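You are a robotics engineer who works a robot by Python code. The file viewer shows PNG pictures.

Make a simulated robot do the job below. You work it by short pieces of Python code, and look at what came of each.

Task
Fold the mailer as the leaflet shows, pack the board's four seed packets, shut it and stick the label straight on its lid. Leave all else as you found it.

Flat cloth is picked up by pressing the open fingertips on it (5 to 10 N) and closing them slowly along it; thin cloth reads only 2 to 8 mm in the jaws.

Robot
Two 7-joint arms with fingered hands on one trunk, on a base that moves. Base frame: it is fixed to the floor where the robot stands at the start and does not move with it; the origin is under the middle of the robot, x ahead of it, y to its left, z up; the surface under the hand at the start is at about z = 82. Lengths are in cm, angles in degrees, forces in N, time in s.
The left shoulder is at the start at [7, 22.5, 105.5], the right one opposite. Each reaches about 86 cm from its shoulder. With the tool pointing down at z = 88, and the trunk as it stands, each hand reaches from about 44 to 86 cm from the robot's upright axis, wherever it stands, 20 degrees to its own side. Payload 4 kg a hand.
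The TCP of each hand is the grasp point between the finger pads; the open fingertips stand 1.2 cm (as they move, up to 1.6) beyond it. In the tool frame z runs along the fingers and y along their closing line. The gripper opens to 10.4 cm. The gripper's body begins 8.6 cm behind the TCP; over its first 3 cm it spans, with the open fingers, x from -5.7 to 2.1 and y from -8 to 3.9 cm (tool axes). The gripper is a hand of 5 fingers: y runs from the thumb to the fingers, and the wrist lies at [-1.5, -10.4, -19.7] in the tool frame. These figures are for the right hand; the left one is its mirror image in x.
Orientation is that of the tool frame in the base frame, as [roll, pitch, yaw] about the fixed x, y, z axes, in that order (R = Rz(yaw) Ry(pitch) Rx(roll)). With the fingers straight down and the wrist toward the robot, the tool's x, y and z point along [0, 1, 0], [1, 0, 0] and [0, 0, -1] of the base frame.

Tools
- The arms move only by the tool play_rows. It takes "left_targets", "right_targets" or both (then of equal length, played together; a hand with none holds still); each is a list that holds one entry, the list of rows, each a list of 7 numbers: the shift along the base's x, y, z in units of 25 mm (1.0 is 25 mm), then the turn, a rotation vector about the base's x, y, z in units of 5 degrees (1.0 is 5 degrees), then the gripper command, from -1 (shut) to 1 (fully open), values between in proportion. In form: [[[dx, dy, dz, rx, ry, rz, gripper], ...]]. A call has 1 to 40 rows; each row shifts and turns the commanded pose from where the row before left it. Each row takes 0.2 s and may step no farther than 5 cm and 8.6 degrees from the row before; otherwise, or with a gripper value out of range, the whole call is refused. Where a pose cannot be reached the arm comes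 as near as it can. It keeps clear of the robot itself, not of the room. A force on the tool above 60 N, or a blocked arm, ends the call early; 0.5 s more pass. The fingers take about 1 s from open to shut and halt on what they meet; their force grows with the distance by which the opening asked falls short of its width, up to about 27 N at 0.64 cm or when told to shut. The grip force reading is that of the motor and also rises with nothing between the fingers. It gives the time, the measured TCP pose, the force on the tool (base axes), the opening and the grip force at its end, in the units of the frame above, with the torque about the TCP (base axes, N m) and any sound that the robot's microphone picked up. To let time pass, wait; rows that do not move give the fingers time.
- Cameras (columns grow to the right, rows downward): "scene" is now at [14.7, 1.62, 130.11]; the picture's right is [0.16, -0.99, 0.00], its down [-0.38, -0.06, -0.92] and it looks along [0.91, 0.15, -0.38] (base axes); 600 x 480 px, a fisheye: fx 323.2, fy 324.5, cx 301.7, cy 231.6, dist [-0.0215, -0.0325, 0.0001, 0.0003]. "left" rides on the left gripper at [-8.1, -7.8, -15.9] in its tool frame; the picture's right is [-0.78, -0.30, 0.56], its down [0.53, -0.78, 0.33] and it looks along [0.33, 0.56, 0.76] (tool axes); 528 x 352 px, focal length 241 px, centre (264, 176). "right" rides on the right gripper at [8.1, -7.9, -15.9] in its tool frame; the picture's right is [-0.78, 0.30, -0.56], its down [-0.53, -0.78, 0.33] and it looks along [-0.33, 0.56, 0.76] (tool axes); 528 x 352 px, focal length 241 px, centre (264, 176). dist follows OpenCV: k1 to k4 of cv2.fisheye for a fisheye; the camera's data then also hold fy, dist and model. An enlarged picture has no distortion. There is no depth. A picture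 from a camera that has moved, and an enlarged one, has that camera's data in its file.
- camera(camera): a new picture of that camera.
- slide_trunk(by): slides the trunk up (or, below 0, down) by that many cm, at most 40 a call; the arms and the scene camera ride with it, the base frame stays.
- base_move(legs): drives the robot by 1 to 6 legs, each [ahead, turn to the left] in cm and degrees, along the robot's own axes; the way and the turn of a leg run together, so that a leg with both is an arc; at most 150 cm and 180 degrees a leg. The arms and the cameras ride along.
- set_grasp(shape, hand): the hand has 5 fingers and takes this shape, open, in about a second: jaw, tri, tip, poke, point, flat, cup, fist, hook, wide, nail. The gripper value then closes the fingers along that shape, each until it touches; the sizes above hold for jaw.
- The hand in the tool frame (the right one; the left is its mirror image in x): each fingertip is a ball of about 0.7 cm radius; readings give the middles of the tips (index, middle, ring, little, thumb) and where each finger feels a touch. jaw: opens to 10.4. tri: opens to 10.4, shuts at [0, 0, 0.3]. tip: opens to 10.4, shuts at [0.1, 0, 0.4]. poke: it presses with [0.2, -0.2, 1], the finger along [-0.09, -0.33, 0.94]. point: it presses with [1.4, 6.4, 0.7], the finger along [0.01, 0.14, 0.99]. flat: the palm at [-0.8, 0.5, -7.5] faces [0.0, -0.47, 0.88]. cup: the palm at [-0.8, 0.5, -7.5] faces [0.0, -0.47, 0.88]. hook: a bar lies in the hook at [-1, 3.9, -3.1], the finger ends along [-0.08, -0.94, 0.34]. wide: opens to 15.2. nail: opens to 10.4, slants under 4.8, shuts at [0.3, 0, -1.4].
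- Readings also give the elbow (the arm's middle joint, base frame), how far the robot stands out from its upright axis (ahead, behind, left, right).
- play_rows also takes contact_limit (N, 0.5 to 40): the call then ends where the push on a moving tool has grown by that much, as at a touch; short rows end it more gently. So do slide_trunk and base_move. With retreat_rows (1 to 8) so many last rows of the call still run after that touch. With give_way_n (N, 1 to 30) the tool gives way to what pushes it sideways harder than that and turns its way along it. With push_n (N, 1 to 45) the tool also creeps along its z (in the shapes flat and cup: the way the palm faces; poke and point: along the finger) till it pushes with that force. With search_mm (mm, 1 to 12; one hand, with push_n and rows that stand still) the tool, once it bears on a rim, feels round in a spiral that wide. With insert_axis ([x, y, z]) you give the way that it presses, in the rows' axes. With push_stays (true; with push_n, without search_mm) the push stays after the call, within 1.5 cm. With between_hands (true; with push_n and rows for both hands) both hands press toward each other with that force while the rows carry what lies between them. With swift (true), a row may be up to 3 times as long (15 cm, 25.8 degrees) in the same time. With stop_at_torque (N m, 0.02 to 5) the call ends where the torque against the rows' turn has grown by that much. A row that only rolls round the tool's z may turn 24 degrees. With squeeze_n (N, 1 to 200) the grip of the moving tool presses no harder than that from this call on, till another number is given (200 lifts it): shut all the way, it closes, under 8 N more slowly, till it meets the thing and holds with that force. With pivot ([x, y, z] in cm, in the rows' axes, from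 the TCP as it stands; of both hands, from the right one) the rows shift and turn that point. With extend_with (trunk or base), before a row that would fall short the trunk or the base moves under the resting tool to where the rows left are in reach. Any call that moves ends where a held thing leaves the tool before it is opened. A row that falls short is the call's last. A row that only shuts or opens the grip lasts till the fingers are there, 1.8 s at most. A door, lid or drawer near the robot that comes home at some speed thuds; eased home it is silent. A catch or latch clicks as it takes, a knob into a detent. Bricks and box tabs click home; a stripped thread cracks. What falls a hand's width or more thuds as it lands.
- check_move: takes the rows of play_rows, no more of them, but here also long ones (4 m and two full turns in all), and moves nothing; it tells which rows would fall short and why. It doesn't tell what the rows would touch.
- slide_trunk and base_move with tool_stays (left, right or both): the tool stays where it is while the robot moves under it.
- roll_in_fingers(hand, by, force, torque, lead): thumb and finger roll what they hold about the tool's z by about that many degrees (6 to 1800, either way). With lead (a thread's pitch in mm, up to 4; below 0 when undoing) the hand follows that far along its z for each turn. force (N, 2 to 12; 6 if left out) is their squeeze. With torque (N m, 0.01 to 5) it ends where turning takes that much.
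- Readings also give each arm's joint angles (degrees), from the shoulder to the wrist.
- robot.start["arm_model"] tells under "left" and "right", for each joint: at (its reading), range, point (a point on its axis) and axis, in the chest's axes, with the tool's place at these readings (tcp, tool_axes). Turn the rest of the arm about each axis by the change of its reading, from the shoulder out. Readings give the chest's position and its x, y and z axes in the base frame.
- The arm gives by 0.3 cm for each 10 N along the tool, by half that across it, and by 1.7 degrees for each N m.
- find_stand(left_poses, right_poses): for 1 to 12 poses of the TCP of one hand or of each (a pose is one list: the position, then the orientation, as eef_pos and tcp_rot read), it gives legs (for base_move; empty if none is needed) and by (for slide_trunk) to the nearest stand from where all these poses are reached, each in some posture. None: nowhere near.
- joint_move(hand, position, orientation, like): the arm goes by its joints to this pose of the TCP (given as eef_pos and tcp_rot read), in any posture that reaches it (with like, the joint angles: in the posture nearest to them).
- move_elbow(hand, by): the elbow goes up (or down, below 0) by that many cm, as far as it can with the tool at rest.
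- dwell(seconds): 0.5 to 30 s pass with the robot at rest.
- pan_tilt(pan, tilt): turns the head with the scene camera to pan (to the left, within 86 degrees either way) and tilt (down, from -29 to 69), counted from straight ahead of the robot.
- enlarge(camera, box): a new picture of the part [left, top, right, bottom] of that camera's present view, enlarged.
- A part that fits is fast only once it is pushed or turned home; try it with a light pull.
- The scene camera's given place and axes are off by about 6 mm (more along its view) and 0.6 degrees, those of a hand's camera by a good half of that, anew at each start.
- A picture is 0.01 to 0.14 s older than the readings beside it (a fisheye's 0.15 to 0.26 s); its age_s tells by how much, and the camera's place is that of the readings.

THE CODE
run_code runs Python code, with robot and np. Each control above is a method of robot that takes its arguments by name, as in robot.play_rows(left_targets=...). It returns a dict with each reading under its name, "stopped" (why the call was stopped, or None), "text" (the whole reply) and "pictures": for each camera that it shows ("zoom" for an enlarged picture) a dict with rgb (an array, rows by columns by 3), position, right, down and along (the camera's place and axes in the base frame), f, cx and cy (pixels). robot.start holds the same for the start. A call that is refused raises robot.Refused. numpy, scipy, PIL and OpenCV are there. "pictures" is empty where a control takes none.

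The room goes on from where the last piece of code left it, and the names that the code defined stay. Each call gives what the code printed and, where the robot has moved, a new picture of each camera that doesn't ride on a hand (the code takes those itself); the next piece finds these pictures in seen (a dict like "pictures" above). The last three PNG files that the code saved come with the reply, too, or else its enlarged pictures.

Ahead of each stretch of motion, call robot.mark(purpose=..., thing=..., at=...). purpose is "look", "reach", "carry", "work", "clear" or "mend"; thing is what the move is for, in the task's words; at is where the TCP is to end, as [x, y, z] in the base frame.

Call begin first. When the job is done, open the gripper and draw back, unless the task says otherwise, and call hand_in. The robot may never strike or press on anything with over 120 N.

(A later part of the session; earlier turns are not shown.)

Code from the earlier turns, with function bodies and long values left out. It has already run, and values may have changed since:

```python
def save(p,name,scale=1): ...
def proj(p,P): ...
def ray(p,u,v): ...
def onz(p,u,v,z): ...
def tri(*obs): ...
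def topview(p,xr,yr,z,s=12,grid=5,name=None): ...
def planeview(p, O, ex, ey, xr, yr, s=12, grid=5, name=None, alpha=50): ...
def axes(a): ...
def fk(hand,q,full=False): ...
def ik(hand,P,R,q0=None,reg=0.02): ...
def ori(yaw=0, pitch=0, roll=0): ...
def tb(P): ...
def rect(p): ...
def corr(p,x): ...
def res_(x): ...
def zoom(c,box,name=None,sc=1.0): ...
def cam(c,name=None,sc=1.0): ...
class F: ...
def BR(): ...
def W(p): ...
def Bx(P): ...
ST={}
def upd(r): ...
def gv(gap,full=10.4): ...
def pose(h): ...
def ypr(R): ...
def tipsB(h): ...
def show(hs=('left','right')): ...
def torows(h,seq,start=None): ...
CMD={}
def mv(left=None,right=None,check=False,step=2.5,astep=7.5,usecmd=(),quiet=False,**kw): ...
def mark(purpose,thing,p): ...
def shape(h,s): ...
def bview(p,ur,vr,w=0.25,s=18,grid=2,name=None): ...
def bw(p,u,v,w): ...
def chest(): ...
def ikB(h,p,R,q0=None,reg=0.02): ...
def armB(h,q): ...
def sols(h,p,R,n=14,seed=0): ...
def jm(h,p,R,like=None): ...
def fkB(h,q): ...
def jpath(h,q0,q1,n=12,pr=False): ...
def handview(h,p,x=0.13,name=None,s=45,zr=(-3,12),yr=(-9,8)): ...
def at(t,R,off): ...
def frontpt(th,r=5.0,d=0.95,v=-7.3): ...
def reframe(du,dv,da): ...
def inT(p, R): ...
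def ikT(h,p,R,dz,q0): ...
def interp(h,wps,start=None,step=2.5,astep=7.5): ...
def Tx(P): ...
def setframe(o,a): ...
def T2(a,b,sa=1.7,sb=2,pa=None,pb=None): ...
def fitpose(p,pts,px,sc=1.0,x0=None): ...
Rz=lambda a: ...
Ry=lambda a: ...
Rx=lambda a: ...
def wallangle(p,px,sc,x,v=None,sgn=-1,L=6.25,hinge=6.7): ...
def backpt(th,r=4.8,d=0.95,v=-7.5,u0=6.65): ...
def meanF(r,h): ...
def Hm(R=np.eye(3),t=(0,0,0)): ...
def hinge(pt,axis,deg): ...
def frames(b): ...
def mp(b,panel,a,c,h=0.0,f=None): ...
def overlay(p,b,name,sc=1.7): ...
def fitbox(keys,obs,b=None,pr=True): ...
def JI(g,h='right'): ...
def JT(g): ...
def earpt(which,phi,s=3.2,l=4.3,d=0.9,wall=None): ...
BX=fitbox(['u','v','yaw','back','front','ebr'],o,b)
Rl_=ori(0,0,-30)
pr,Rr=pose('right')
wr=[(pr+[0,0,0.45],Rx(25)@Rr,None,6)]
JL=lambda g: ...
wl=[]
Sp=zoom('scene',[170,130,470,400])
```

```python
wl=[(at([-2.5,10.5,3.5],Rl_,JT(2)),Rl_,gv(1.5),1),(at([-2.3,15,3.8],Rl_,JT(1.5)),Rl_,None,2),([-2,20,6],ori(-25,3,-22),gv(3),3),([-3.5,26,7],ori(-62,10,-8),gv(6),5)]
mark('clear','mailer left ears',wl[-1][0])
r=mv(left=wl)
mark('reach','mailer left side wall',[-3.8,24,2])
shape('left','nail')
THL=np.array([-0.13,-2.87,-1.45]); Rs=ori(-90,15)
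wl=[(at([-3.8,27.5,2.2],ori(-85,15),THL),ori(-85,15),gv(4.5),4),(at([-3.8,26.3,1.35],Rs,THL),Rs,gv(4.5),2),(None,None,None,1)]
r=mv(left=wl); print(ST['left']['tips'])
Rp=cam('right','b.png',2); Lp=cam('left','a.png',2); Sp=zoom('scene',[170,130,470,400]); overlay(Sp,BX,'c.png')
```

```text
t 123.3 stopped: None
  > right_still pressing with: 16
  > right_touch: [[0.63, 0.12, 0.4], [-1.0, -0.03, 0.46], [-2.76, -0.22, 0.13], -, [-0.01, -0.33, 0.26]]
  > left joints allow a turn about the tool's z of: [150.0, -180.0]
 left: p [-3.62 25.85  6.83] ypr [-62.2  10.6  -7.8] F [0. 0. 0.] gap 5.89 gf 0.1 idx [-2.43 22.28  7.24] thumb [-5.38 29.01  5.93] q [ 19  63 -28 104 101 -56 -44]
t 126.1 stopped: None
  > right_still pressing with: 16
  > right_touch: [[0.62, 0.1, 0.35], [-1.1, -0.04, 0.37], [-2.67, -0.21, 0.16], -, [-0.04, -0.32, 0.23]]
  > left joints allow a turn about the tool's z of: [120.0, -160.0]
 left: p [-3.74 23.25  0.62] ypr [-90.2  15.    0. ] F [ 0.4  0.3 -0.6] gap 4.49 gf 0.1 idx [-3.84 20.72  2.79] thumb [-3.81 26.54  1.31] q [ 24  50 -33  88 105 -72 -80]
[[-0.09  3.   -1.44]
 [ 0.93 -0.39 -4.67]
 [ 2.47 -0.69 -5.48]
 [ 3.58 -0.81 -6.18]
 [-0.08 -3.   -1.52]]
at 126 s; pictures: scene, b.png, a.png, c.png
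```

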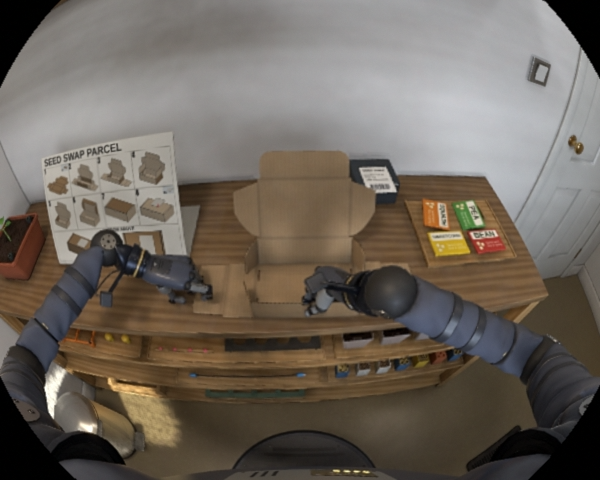

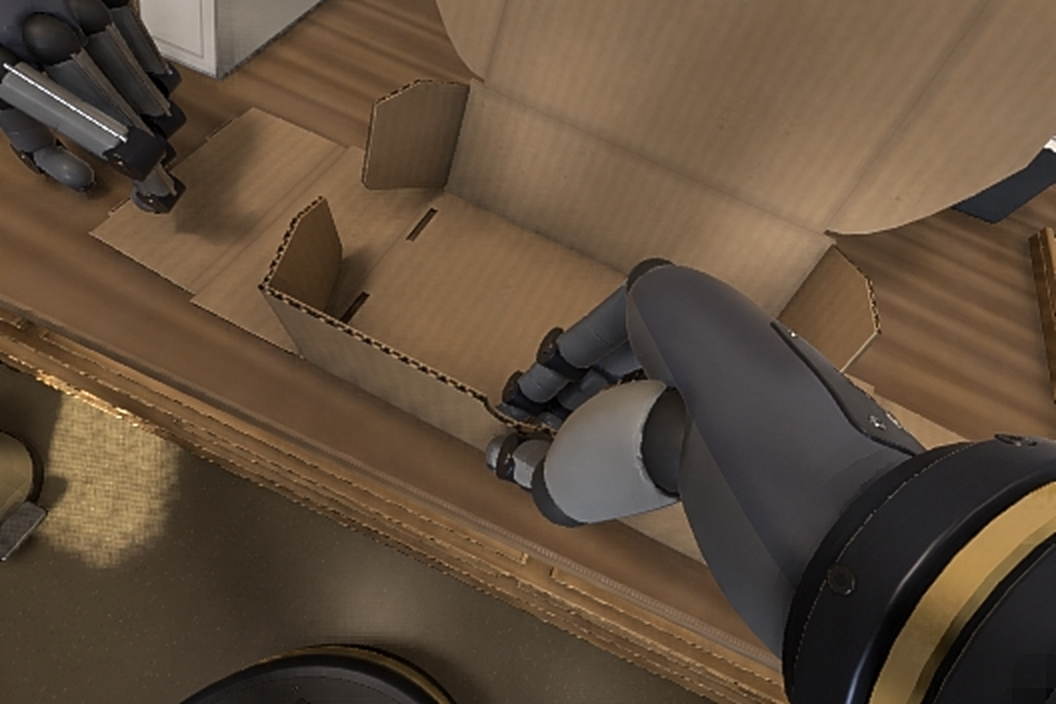

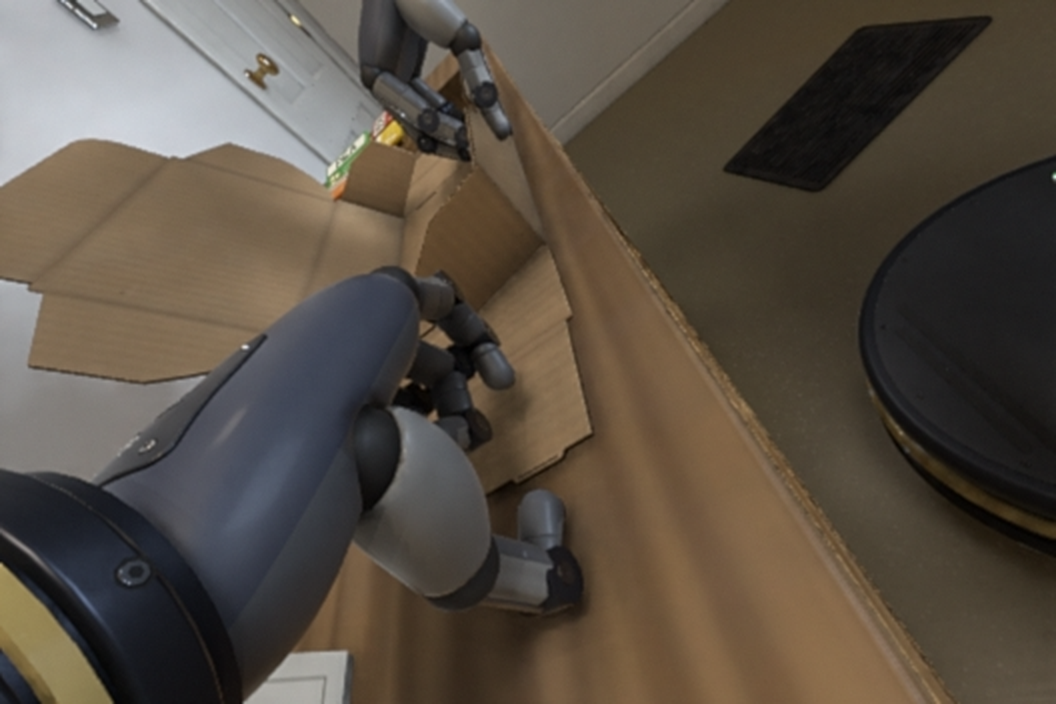

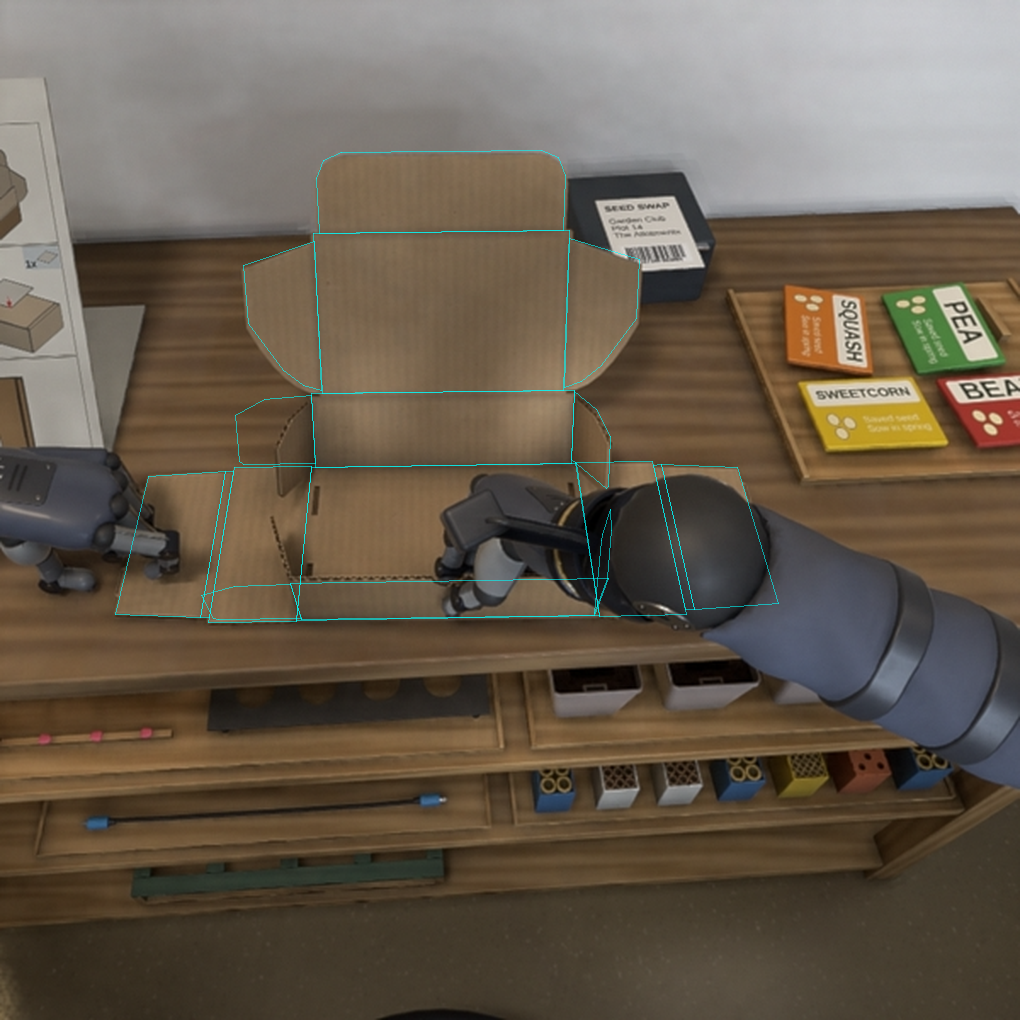

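```python
BX.update(ebl=70,efl=72,back=60,front=85)
HOLD=pose('right'); pr,Rr=HOLD
THL=np.array([-0.08,-3.0,-1.52]); Rs=ori(-90,22)
wr=[(pr+[0.9,0,3.3],Rx(3)@Ry(-18)@Rr,None,5),(None,None,None,1)]
wl=[(at([-3.8,25.8,1.35],Rs,THL),Rs,None,2)]
mark('work','tip the mailer to lift its left side wall',wr[0][0])
r=mv(left=wl,right=wr)
Rp=cam('right','b.png',2); Lp=cam('left','a.png',2); Sp=zoom('scene',[170,130,470,400],'c.png',1.7)
```

```text
t 128.1 stopped: None
  > right_touch: [[0.62, 0.15, 0.33], [-1.08, 0.0, 0.36], [-2.71, -0.16, 0.08], [-4.28, -0.31, -1.23], [-0.02, -0.3, 0.2]]
  > left joints allow a turn about the tool's z of: [120.0, -50.0]
  > right joints allow a turn about the tool's z of: [70.0, -330.0]
 left: p [-3.75 22.36  1.14] ypr [-89.9  21.5   0. ] F [ 0.4 -0.6  0.6] gap 4.53 gf 0.0 idx [-3.83 20.1   3.58] thumb [-3.84 25.71  1.45] q [ 21  48 -30  86 110 -73 -84]
 right: p [-5.92 -0.55  5.97] ypr [12.3 13.4 25.2] F [-0.8  0.2  0.2] gap 0.0 gf 27.3 idx [-5.46  0.22  5.93] thumb [-6.48 -0.54  5.64] q [ 25  36 -60 126   7 -60  73]
at 128 s; pictures: scene, b.png, a.png, c.png
```

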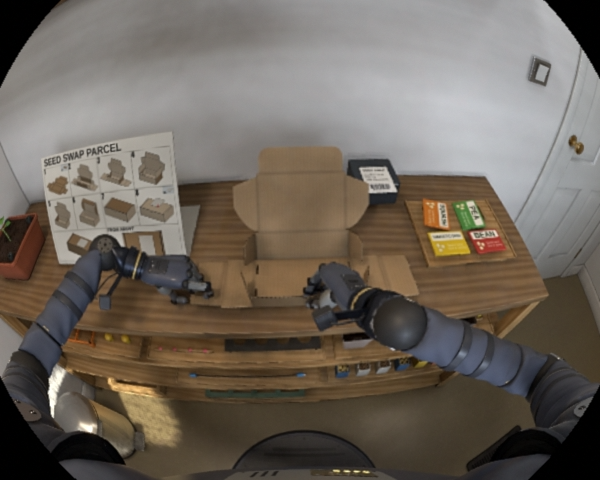

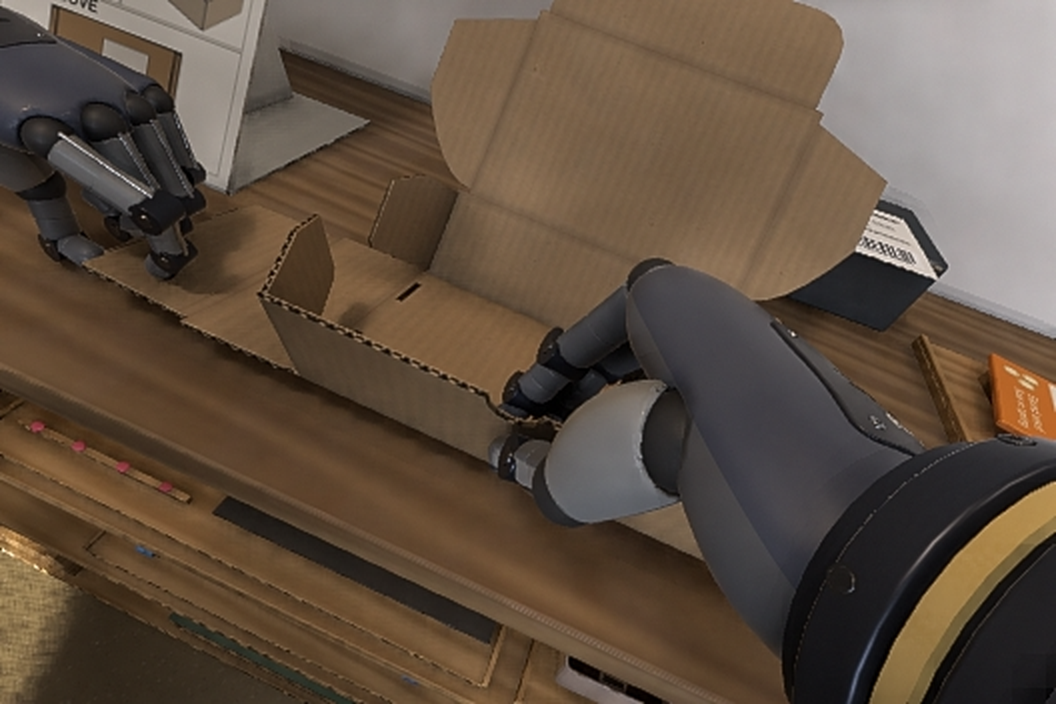

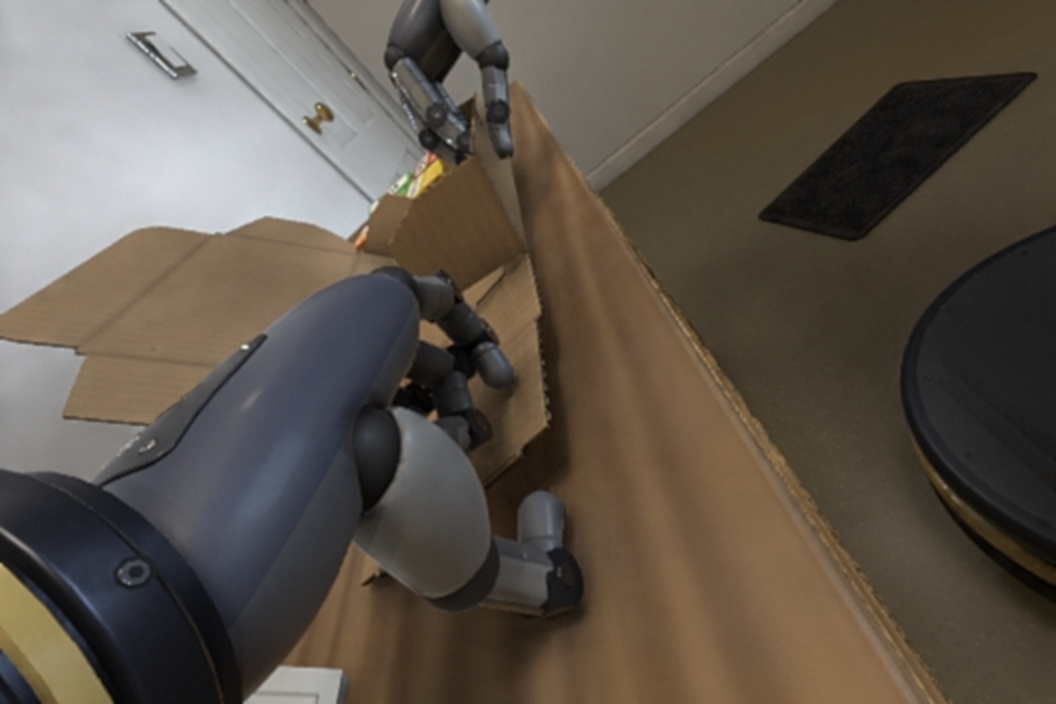

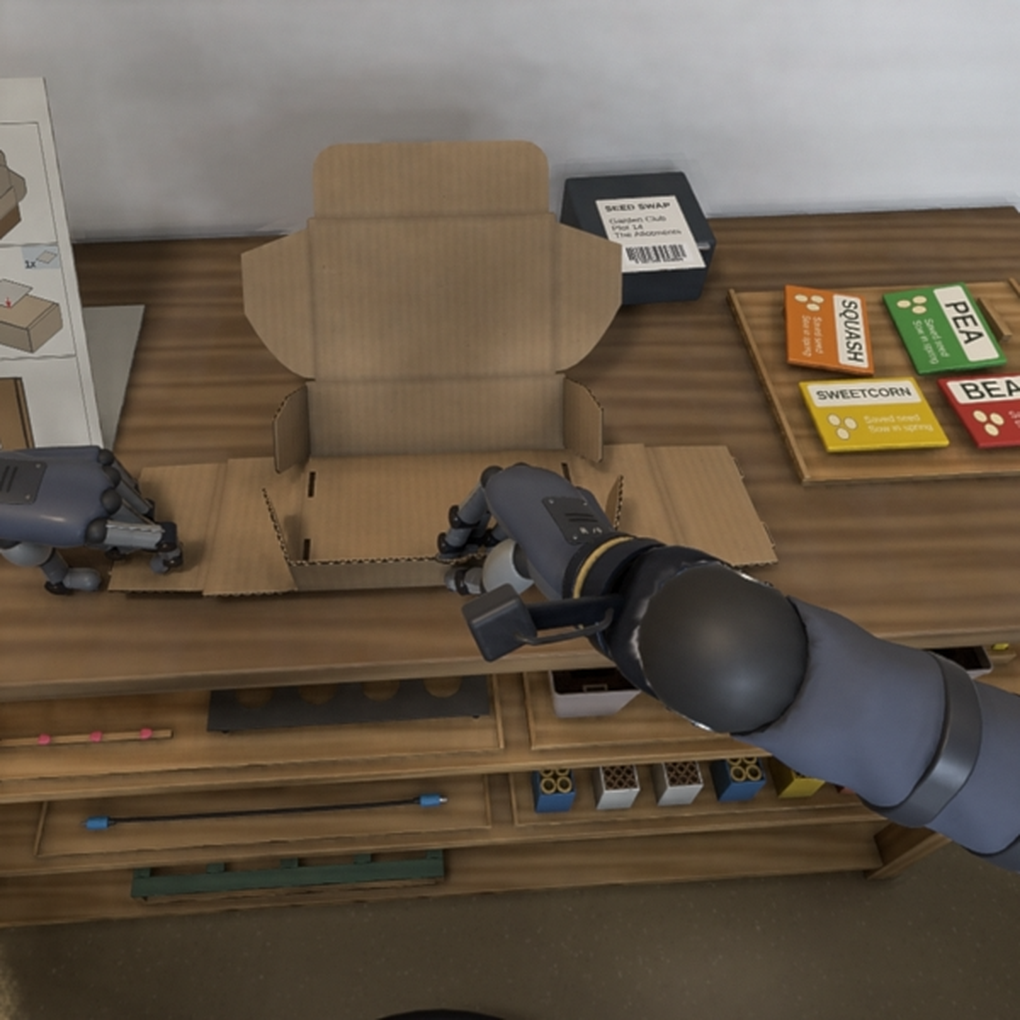

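```python
X,e=tri((Sp,107/1.7,590/1.7),(Lp,549/2,426/2),(Rp,82/2,263/2)); print(np.round(Bx(X),2),e)
o=[(Sp,1.7,'il',(-6.05,23.85,.14),(107,590)),(Lp,2,'il',(-6.05,23.85,0),(549,426)),(Rp,2,'il',(-6.05,23.85,.14),(82,263)),(Sp,1.7,'il',(6.05,23.85,.14),(143,467)),(Rp,2,'il',(6.05,23.85,.14),(258,206)),(Sp,1.7,'ir',(6.05,-23.85,.14),(727,447)),(Sp,1.7,'ir',(-6.05,-23.85,.14),(777,562)),(Sp,1.7,'floor',(3.52,10.2,.14),(312,484)),(Rp,2,'floor',(3.52,10.2,.14),(408,291))]
b=fitbox(['u','v','w','yaw','pitch','roll'],o)
print([np.round(mp(b,'il',a,23.85,-0.14),2) for a in (-6,-4.5,-3,0)])
```

```text
[-5.45 23.69  2.78] [0.12044053063961954, 0.05933431942456943, 0.10802549846406977]
{'u': 1.43, 'v': 0.16, 'w': 1.06, 'yaw': 2.12, 'pitch': 9.59, 'roll': 0.77} res cm [0.13 0.32 0.09 0.07 0.12 0.06 0.1  0.01 0.17]
[array([-5.34, 23.78,  2.38]), array([-3.86, 23.83,  2.13]), array([-2.38, 23.88,  1.88]), array([ 0.57, 23.99,  1.38])]
at 128 s; pictures: none, as the robot has not moved
```

```python
wl=[(at([-3.8,23.6,1.35],Rs,THL),Rs,None,2),(at([-3.0,22.3,1.45],Rs,THL),Rs,None,1),(at([0.3,22.2,1.6],Rs,THL),Rs,None,2),(None,None,None,4)]
wr=[(None,None,None,4),(HOLD[0]+[0,0,0.05],HOLD[1],None,5)]
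mark('reach','mailer left side wall',wl[2][0])
r=mv(left=wl,right=wr)
mark('work','hold the mailer down by its front wall',pose('right')[0])
r=mv(right=[(None,None,None,5)],push_n=18,push_stays=True,insert_axis=[0,0,-1]); show(('left',))
Rp=cam('right','b.png',2); Lp=cam('left','a.png',2); Sp=zoom('scene',[170,130,470,400]); overlay(Sp,BX,'c.png')
```

```text
t 130.4 stopped: None
  > left_touch: [-, -, -, -, [-0.06, -2.58, -1.98]]
  > right_touch: [[0.64, 0.08, 0.41], [-1.1, -0.01, 0.54], [-2.65, -0.13, 0.2], [-4.3, -0.38, -1.03], [0.01, -0.2, 0.16]]
  > left joints allow a turn about the tool's z of: [110.0, -220.0]
  > right joints allow a turn about the tool's z of: [110.0, -50.0]
 left: p [ 0.44 19.02  1.42] ypr [-89.9  22.1  -0.2] F [-0.7  0.5  0.1] gap 4.42 gf 0.0 idx [ 0.36 16.78  3.88] thumb [ 0.35 22.37  1.7 ] q [ 30  41 -34  79 107 -74 -83]
 right: p [-6.81 -0.46  3.83] ypr [ 4.4 -5.3 25.4] F [ 1.2 -0.3  0.8] gap 0.0 gf 26.6 idx [-6.47  0.41  3.76] thumb [-7.7  -0.5   3.58] q [ 32  34 -60 120  27 -68  71]
t 131.8 stopped: None
  > left_mean force: [-0.1, -0.13, -0.62]
  > left_touch: [-, -, -, -, [-0.1, -2.6, -2.0]]
  > right_mean force: [-0.85, -0.51, 13.76]
  > right_still pressing with: 18
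  > right_touch: [[0.75, 0.16, 0.51], [-1.17, 0.03, 0.4], [-2.7, -0.06, 0.08], -, [0.09, -0.27, 0.16]]
  > right joints allow a turn about the tool's z of: [110.0, -50.0]
 right: p [-6.68 -0.46  3.62] ypr [ 4.7 -4.8 25.8] F [-0.2 -2.4 16.4] gap 0.0 gf 26.9 idx [-6.44  0.42  3.51] thumb [-7.52 -0.35  3.45] q [ 32  34 -60 119  27 -66  71]
t 131.8 stopped: None
  > left_mean force: [-0.1, -0.13, -0.62]
  > left_touch: [-, -, -, -, [-0.1, -2.6, -2.0]]
  > right_mean force: [-0.85, -0.51, 13.76]
  > right_still pressing with: 18
  > right_touch: [[0.75, 0.16, 0.51], [-1.17, 0.03, 0.4], [-2.7, -0.06, 0.08], -, [0.09, -0.27, 0.16]]
  > right joints allow a turn about the tool's z of: [110.0, -50.0]
 left: p [ 0.29 18.98  1.43] ypr [-90.   22.    0.1] F [ 0.3  0.6 -0.8] gap 4.47 gf 0.0 idx [ 0.2  16.74  3.89] thumb [ 0.21 22.33  1.72] q [ 30  41 -34  78 107 -74 -83]
at 132 s; pictures: scene, b.png, a.png, c.png
```

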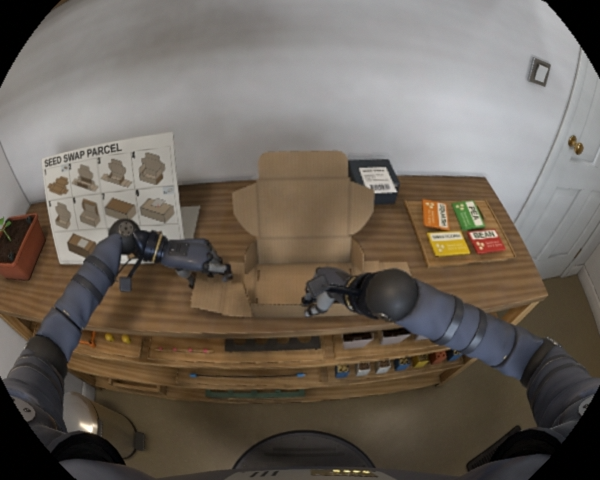

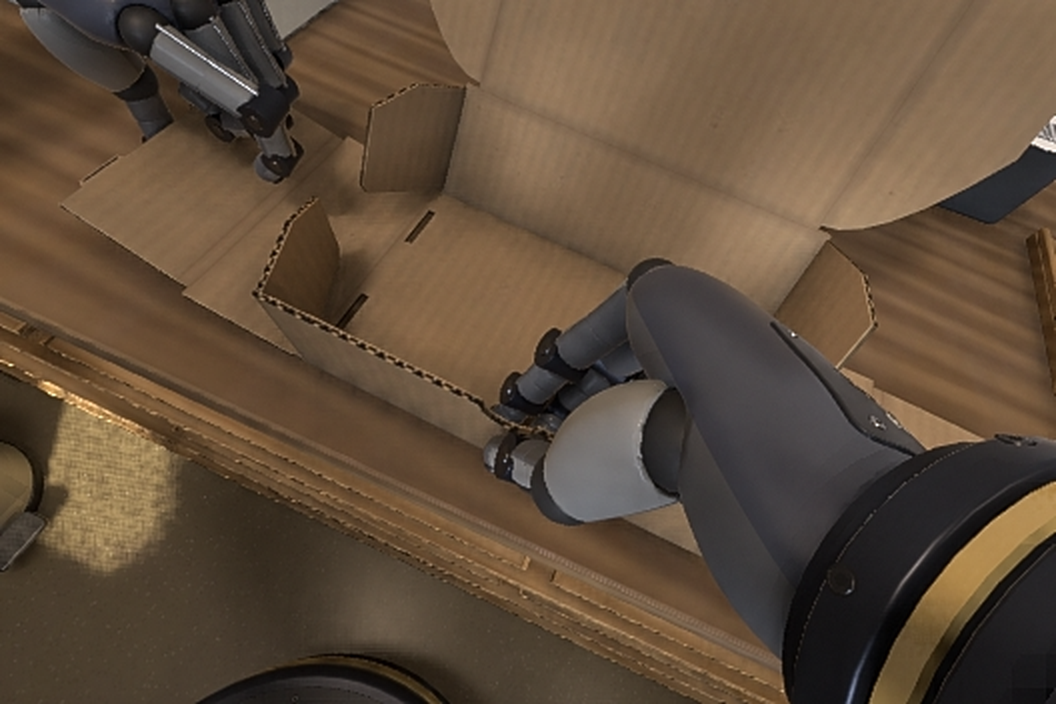

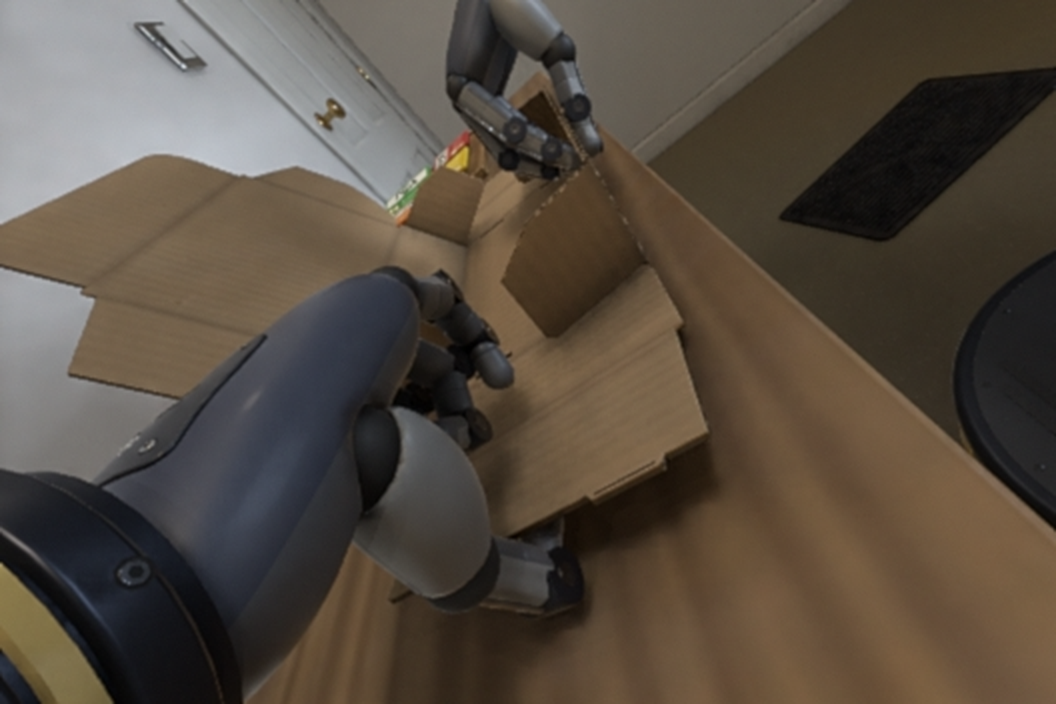

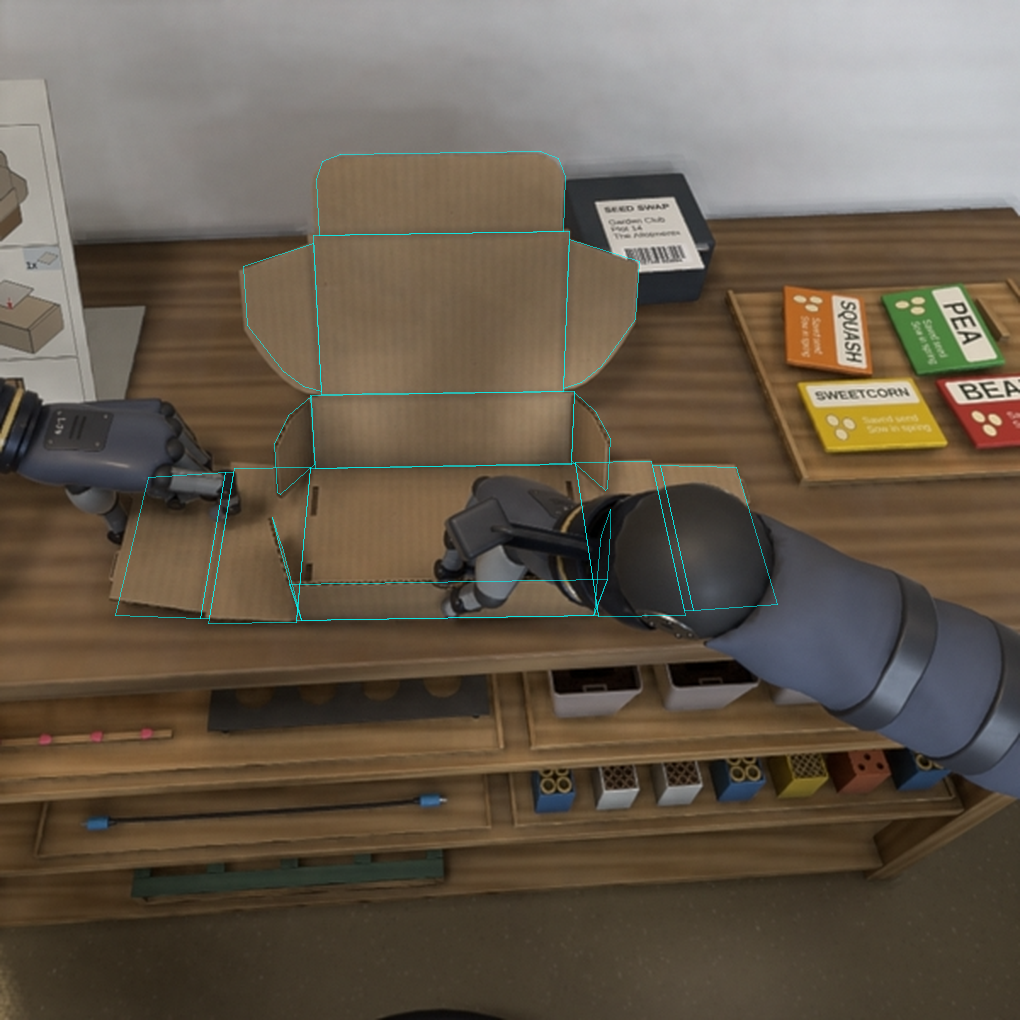

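```python
def sidept(th,r=11.4,d=0.92,u=0.3,s=1):
    a=np.radians(th); return np.array([u,s*(10.85+r*np.cos(a)+d*np.sin(a)),0.14+r*np.sin(a)-d*np.cos(a)])
wl=[]
for th,rr,pt in ((20,11.5,26),(30,11.4,29),(40,11.3,30),(50,11.2,28),(60,11.2,25),(70,11.2,21),(80,11.2,17),(89,11.2,13),(96,11.2,10)):
    R=ori(-90,pt); wl.append((at(sidept(th,rr),R,THL),R,None,2 if th<=40 else 1))
wl.append((None,None,None,2))
mv(left=wl,check=True)
mark('work','fold up the mailer left side wall',wl[-2][0])
r=mv(left=wl); show(('right',))
Rp=cam('right','b.png',2); Lp=cam('left','a.png',2); Sp=zoom('scene',[170,130,470,400],'c.png',1.7)
```

```text
14 rows: every row is in reach
left fingertips at the last pose, as now bent (base frame): [[57.7, 26.6, 94.2], [60.0, 29.9, 96.8], [61.7, 29.7, 97.6], [62.8, 29.5, 98.2], [59.8, 32.1, 93.2]]
t 134.9 stopped: None
  > left_mean force: [0.78, 0.7, 0.34]
  > left_touch: [-, -, -, -, [0.26, -2.56, -0.65]]
  > right_mean force: [-1.59, -1.4, 17.36]
  > right_still pressing with: 18
  > right_touch: [[0.74, 0.04, 0.34], [-1.21, -0.06, 0.34], [-2.66, -0.06, 0.13], -, [0.12, -0.32, 0.22]]
  > left joints allow a turn about the tool's z of: [140.0, -120.0]
 left: p [ 0.52  7.54 10.38] ypr [-90.3  10.2  -0.1] F [-0.  2.  0.] gap 4.5 gf 0.0 idx [ 0.42  4.85 12.33] thumb [ 0.52 10.73 11.37] q [ 46  35 -46  94  90 -72 -49]
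t 134.9 stopped: None
  > left_mean force: [0.78, 0.7, 0.34]
  > left_touch: [-, -, -, -, [0.26, -2.56, -0.65]]
  > right_mean force: [-1.59, -1.4, 17.36]
  > right_still pressing with: 18
  > right_touch: [[0.74, 0.04, 0.34], [-1.21, -0.06, 0.34], [-2.66, -0.06, 0.13], -, [0.12, -0.32, 0.22]]
  > left joints allow a turn about the tool's z of: [140.0, -120.0]
 right: p [-6.7  -0.41  3.58] ypr [ 4.7 -4.8 25.8] F [-0.9 -1.4 16.7] gap 0.0 gf 26.9 idx [-6.46  0.4   3.58] thumb [-7.54 -0.31  3.41] q [ 32  34 -60 119  27 -67  71]
at 135 s; pictures: scene, b.png, a.png, c.png
```

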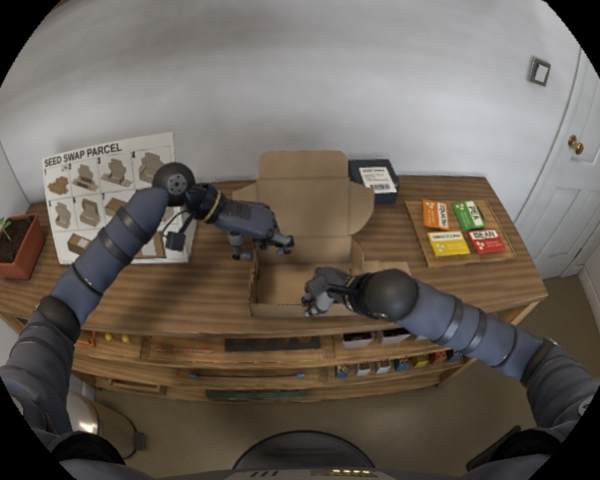

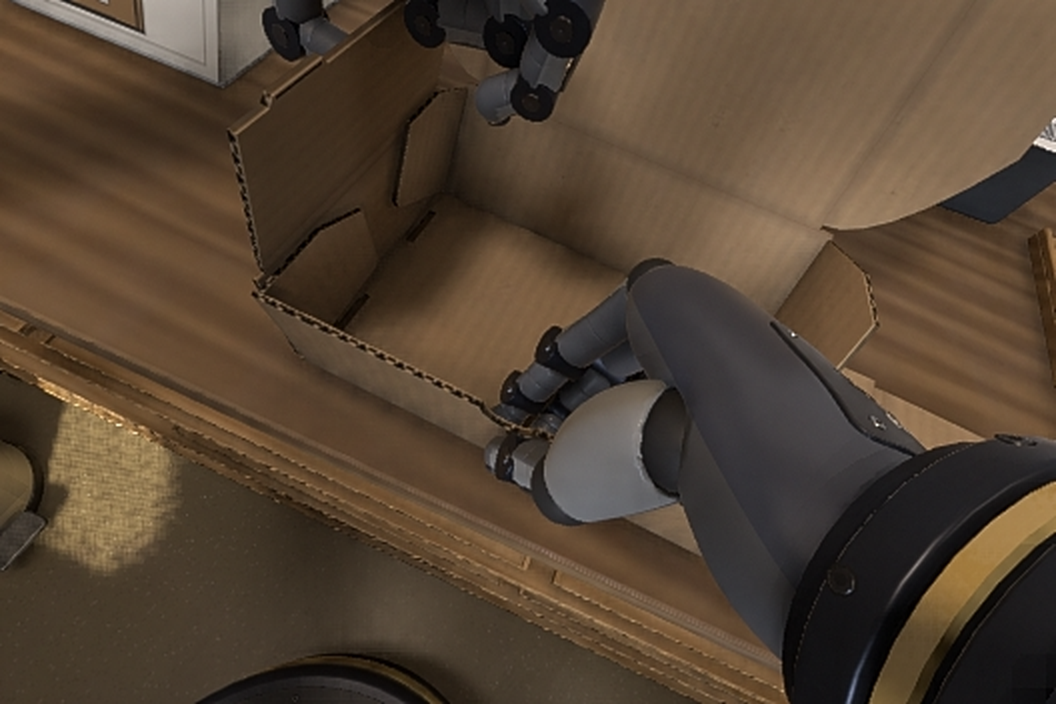

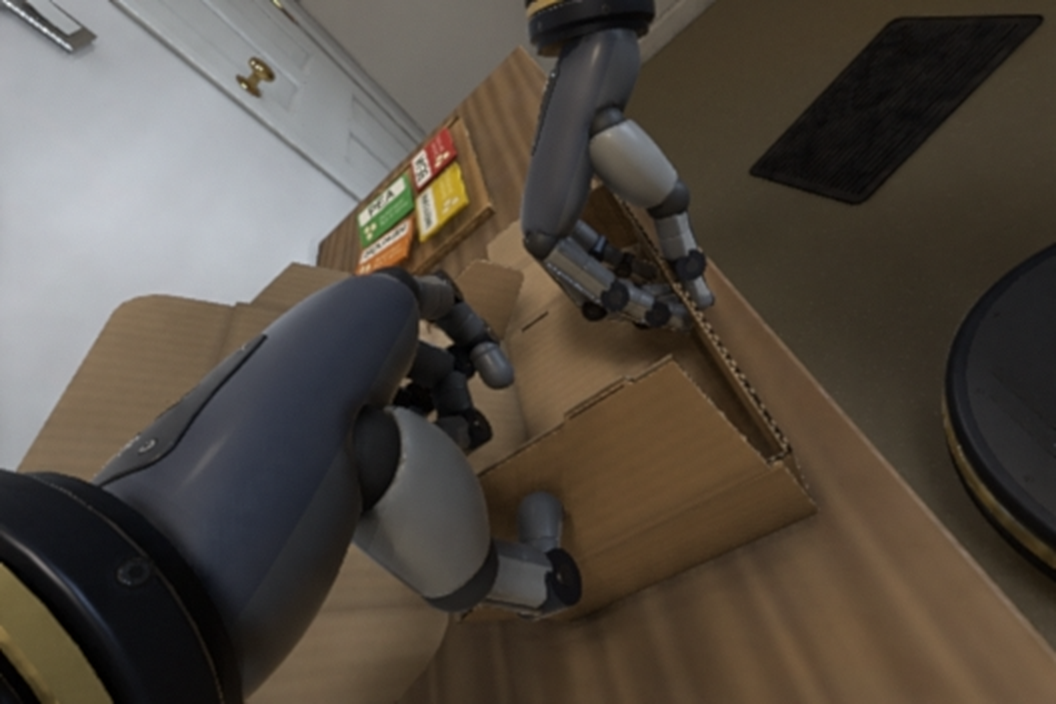

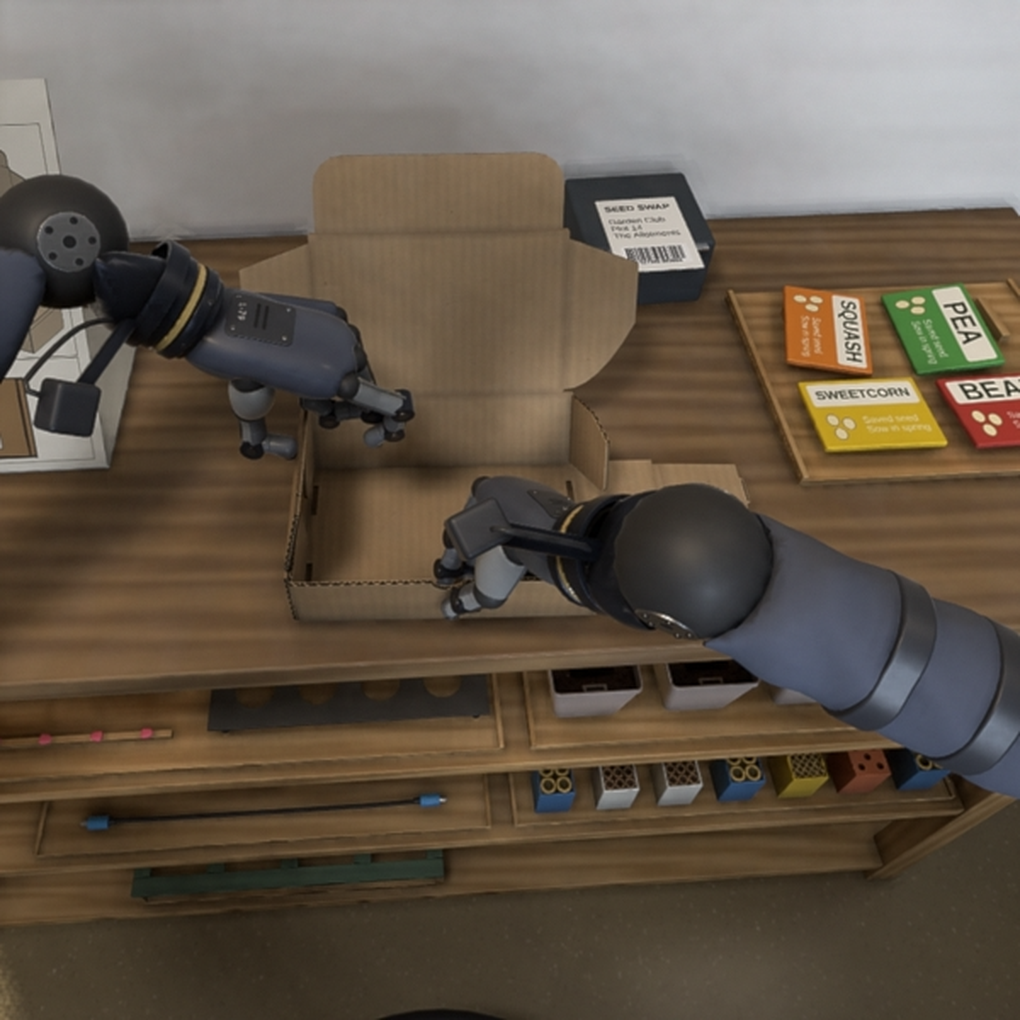

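```python
def rollpt(al,rho=4.6,d=0.95,u=0.3,s=1,pv=None):
    a=np.radians(al); k=np.clip((al-40)/130,0,1)
    pv_=np.array([10.8-0.65*np.sin(k*np.pi/2),6.39+0.65*np.cos(k*np.pi/2)]) if pv is None else np.array(pv)
    return np.array([u,s*(pv_[0]-rho*np.sin(a)+d*np.cos(a)),pv_[1]+rho*np.cos(a)+d*np.sin(a)])
wl=[]
for al,pt in ((26,8),(40,6),(54,4),(68,2),(80,1),(92,0),(104,0)):
    R=ori(-90,pt); wl.append((at(rollpt(al),R,THL),R,None,1))
wl.append((None,None,None,2))
mark('work','roll the mailer left inner wall over',wl[-2][0])
r=mv(left=wl,contact_limit=7); show(('right',)); print(rollpt(104))
Rp=cam('right','b.png',2); Lp=cam('left','a.png',2); Sp=zoom('scene',[170,130,470,400],'c.png',1.7)
```

```text
t 138.1 stopped: stopped in row 6 (left hand): the force on the tool changed by as much as was asked; the commanded pose now lies on the row's line, as far along as the tool got
  > left_touch: [-, -, -, -, [0.19, -2.46, -0.75]]
  > right_still pressing with: 18
  > right_touch: [[0.67, 0.05, 0.39], [-1.24, -0.06, 0.31], [-2.69, -0.22, 0.06], -, [0.04, -0.42, 0.03]]
  > left joints allow a turn about the tool's z of: [140.0, -120.0]
  > stopped in row 6 (left hand): the force on the tool changed by as much as was asked; the commanded pose now lies on the row's line, as far along as the tool got
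 left: p [0.25 3.09 7.86] ypr [-89.6   0.9   0.6] F [-0.1  1.1  1.7] gap 4.39 gf 0.1 idx [0.17 0.11 9.35] thumb [0.09 6.12 9.3 ] q [ 50  27 -54  93  78 -73 -39]
t 138.1 stopped: stopped in row 6 (left hand): the force on the tool changed by as much as was asked; the commanded pose now lies on the row's line, as far along as the tool got
  > left_touch: [-, -, -, -, [0.19, -2.46, -0.75]]
  > right_still pressing with: 18
  > right_touch: [[0.67, 0.05, 0.39], [-1.24, -0.06, 0.31], [-2.69, -0.22, 0.06], -, [0.04, -0.42, 0.03]]
  > left joints allow a turn about the tool's z of: [140.0, -120.0]
  > stopped in row 6 (left hand): the force on the tool changed by as much as was asked; the commanded pose now lies on the row's line, as far along as the tool got
 right: p [-6.75 -0.51  3.66] ypr [ 4.6 -4.8 25.7] F [-0.1 -2.  16.6] gap 0.0 gf 26.7 idx [-6.51  0.3   3.66] thumb [-7.49 -0.38  3.62] q [ 32  34 -60 119  27 -67  71]
[0.3        5.65278147 6.66407954]
at 138 s; pictures: scene, b.png, a.png, c.png
```

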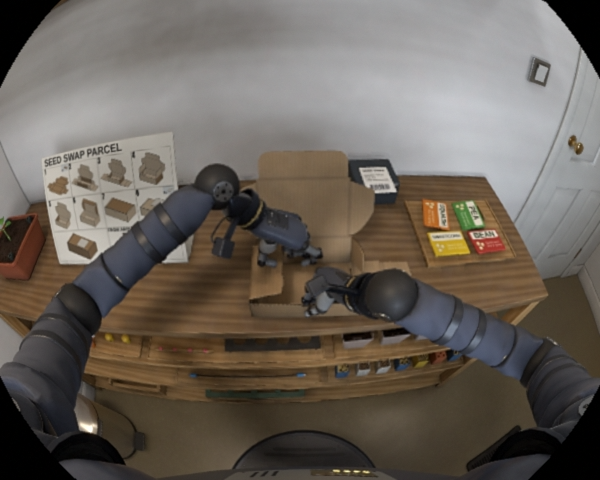

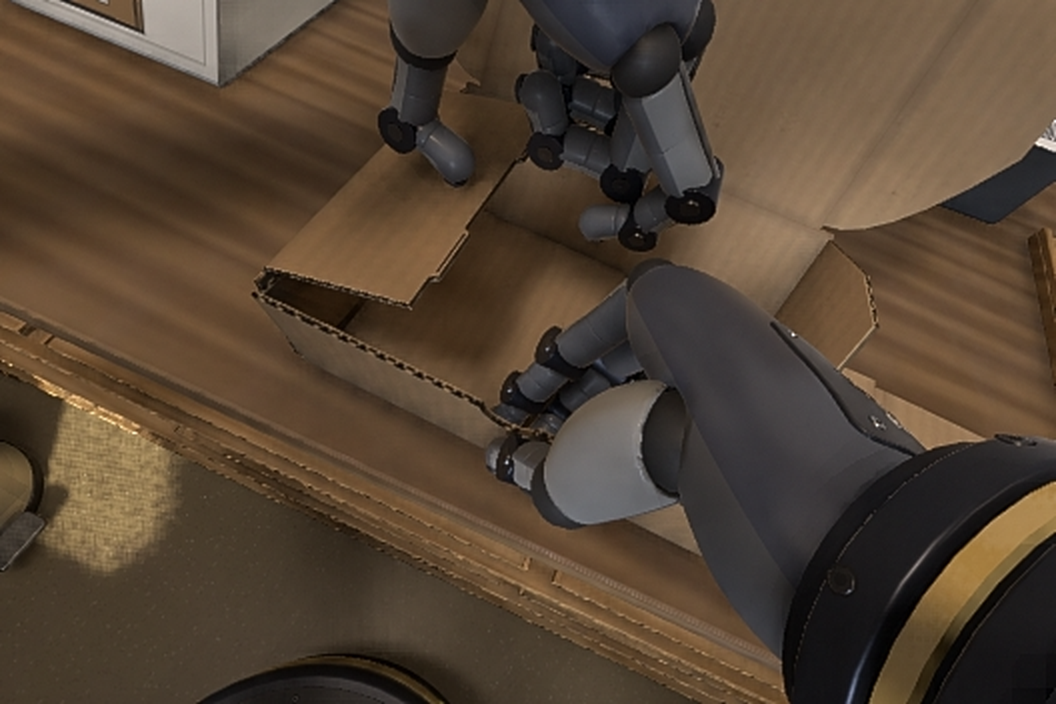

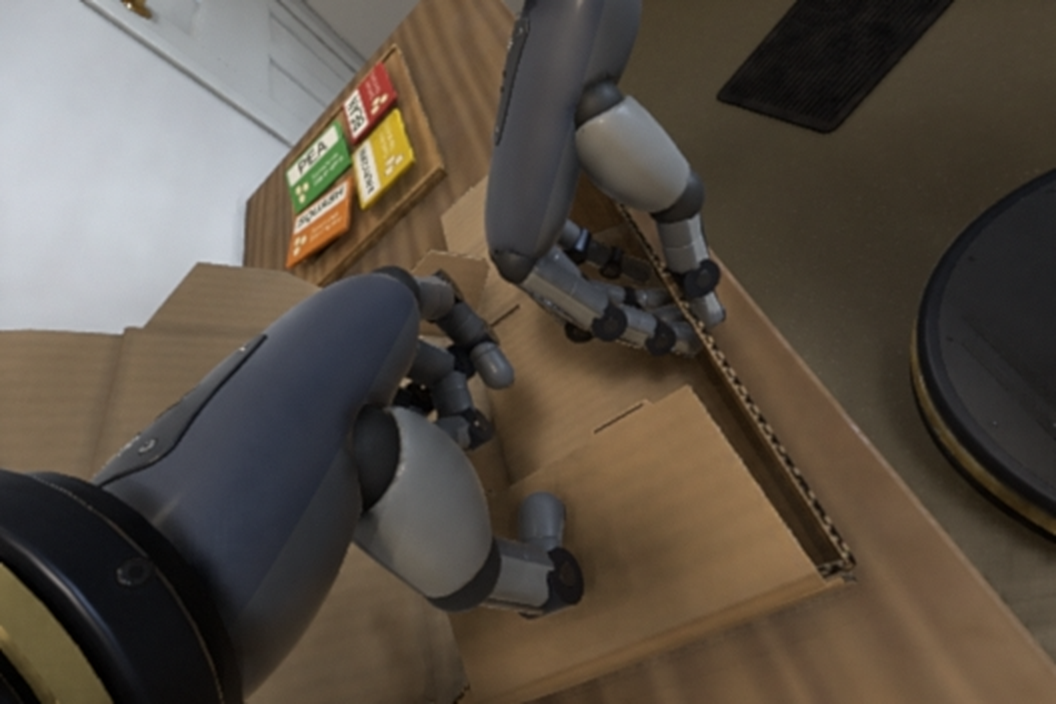

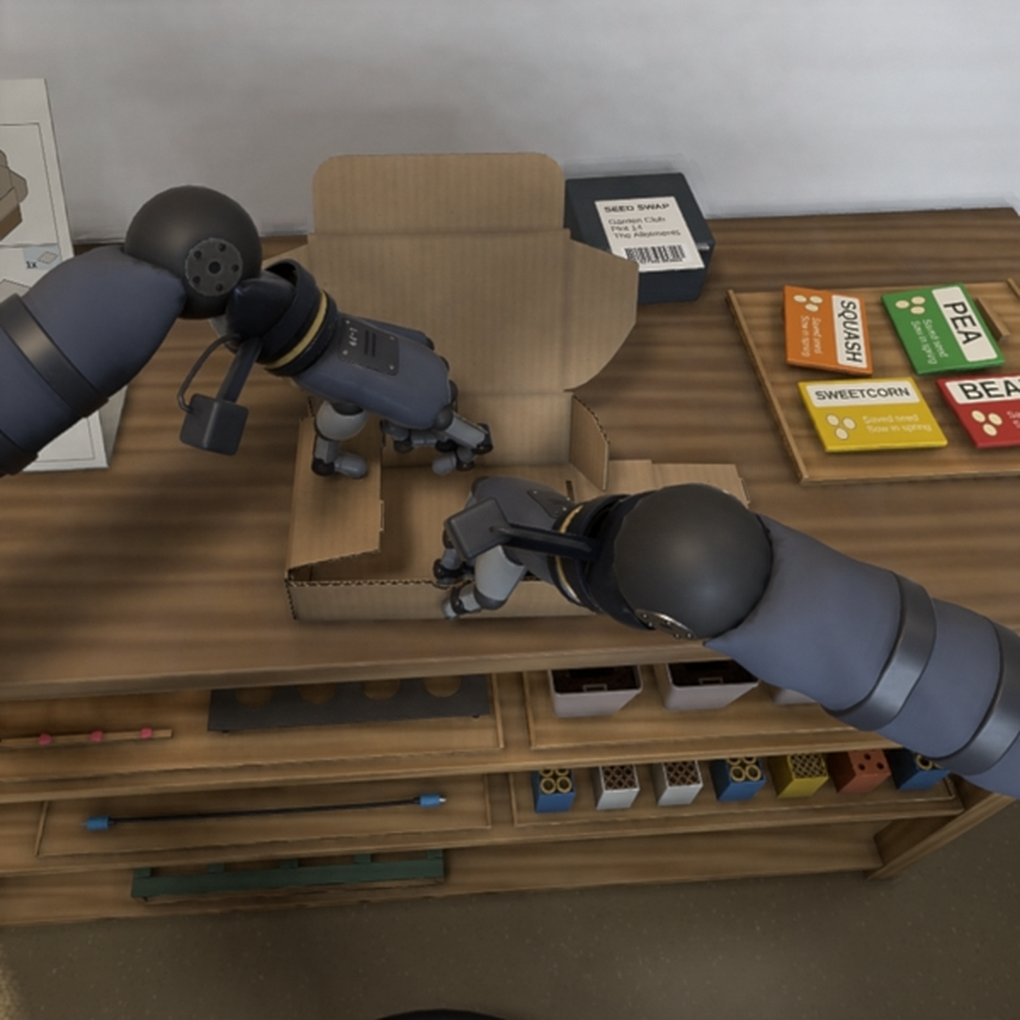

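```python
pr,Rr=pose('right'); CMD['right']=(pr+[0,0,-0.85],Rr)
wr=[(pr+[0,0,0.1],None,gv(2.6),3),(pr+[-1.0,-2.2,5.6],None,None,3),([-5,-10,12],ori(0,0,42),gv(6),3),([0,-15,11.5],ori(0,0,62),1.0,3)]
mv(right=wr,check=True)
mark('reach','mailer right ears',wr[-1][0])
r=mv(right=wr,usecmd=('right',)); show(('left',))
shape('right','tip'); print(ST['right']['tips'])
Rp=cam('right','b.png',2); Lp=cam('left','a.png',2); Sp=zoom('scene',[170,130,470,400],'c.png',1.7)
```

```text
12 rows: every row is in reach
right fingertips at the last pose, as now bent (base frame): [[50.8, 8.7, 92.9], [50.5, 7.8, 91.2], [50.1, 7.0, 90.0], [49.3, 5.3, 89.2], [49.6, 8.8, 92.4]]
t 141.0 stopped: None
  > left_touch: [-, -, -, -, [0.21, -2.41, -0.68]]
  > right joints allow a turn about the tool's z of: [0.0, 0.0]
 right: p [  0.11 -15.29  11.36] ypr [-0.7 -1.  61.7] F [-0.7 -0.6 -1. ] gap 9.58 gf 0.0 idx [  5.93 -14.7   11.74] thumb [ -5.85 -15.25  11.38] q [ 22  60 -43 108  98 -21  29]
t 141.0 stopped: None
  > left_touch: [-, -, -, -, [0.21, -2.41, -0.68]]
  > right joints allow a turn about the tool's z of: [0.0, 0.0]
 left: p [0.35 3.02 7.7 ] ypr [-89.5   0.7   0.1] F [ 1.  -0.6  2.3] gap 4.49 gf 0.1 idx [0.29 0.04 9.18] thumb [0.19 6.05 9.15] q [ 50  27 -54  93  78 -74 -39]
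[[ 0.03  5.71  0.31]
 [-0.91 -0.34 -4.16]
 [-2.44 -0.72 -5.12]
 [-3.62 -0.9  -5.62]
 [ 0.01 -5.96  0.07]]
at 143 s; pictures: scene, b.png, a.png, c.png
```

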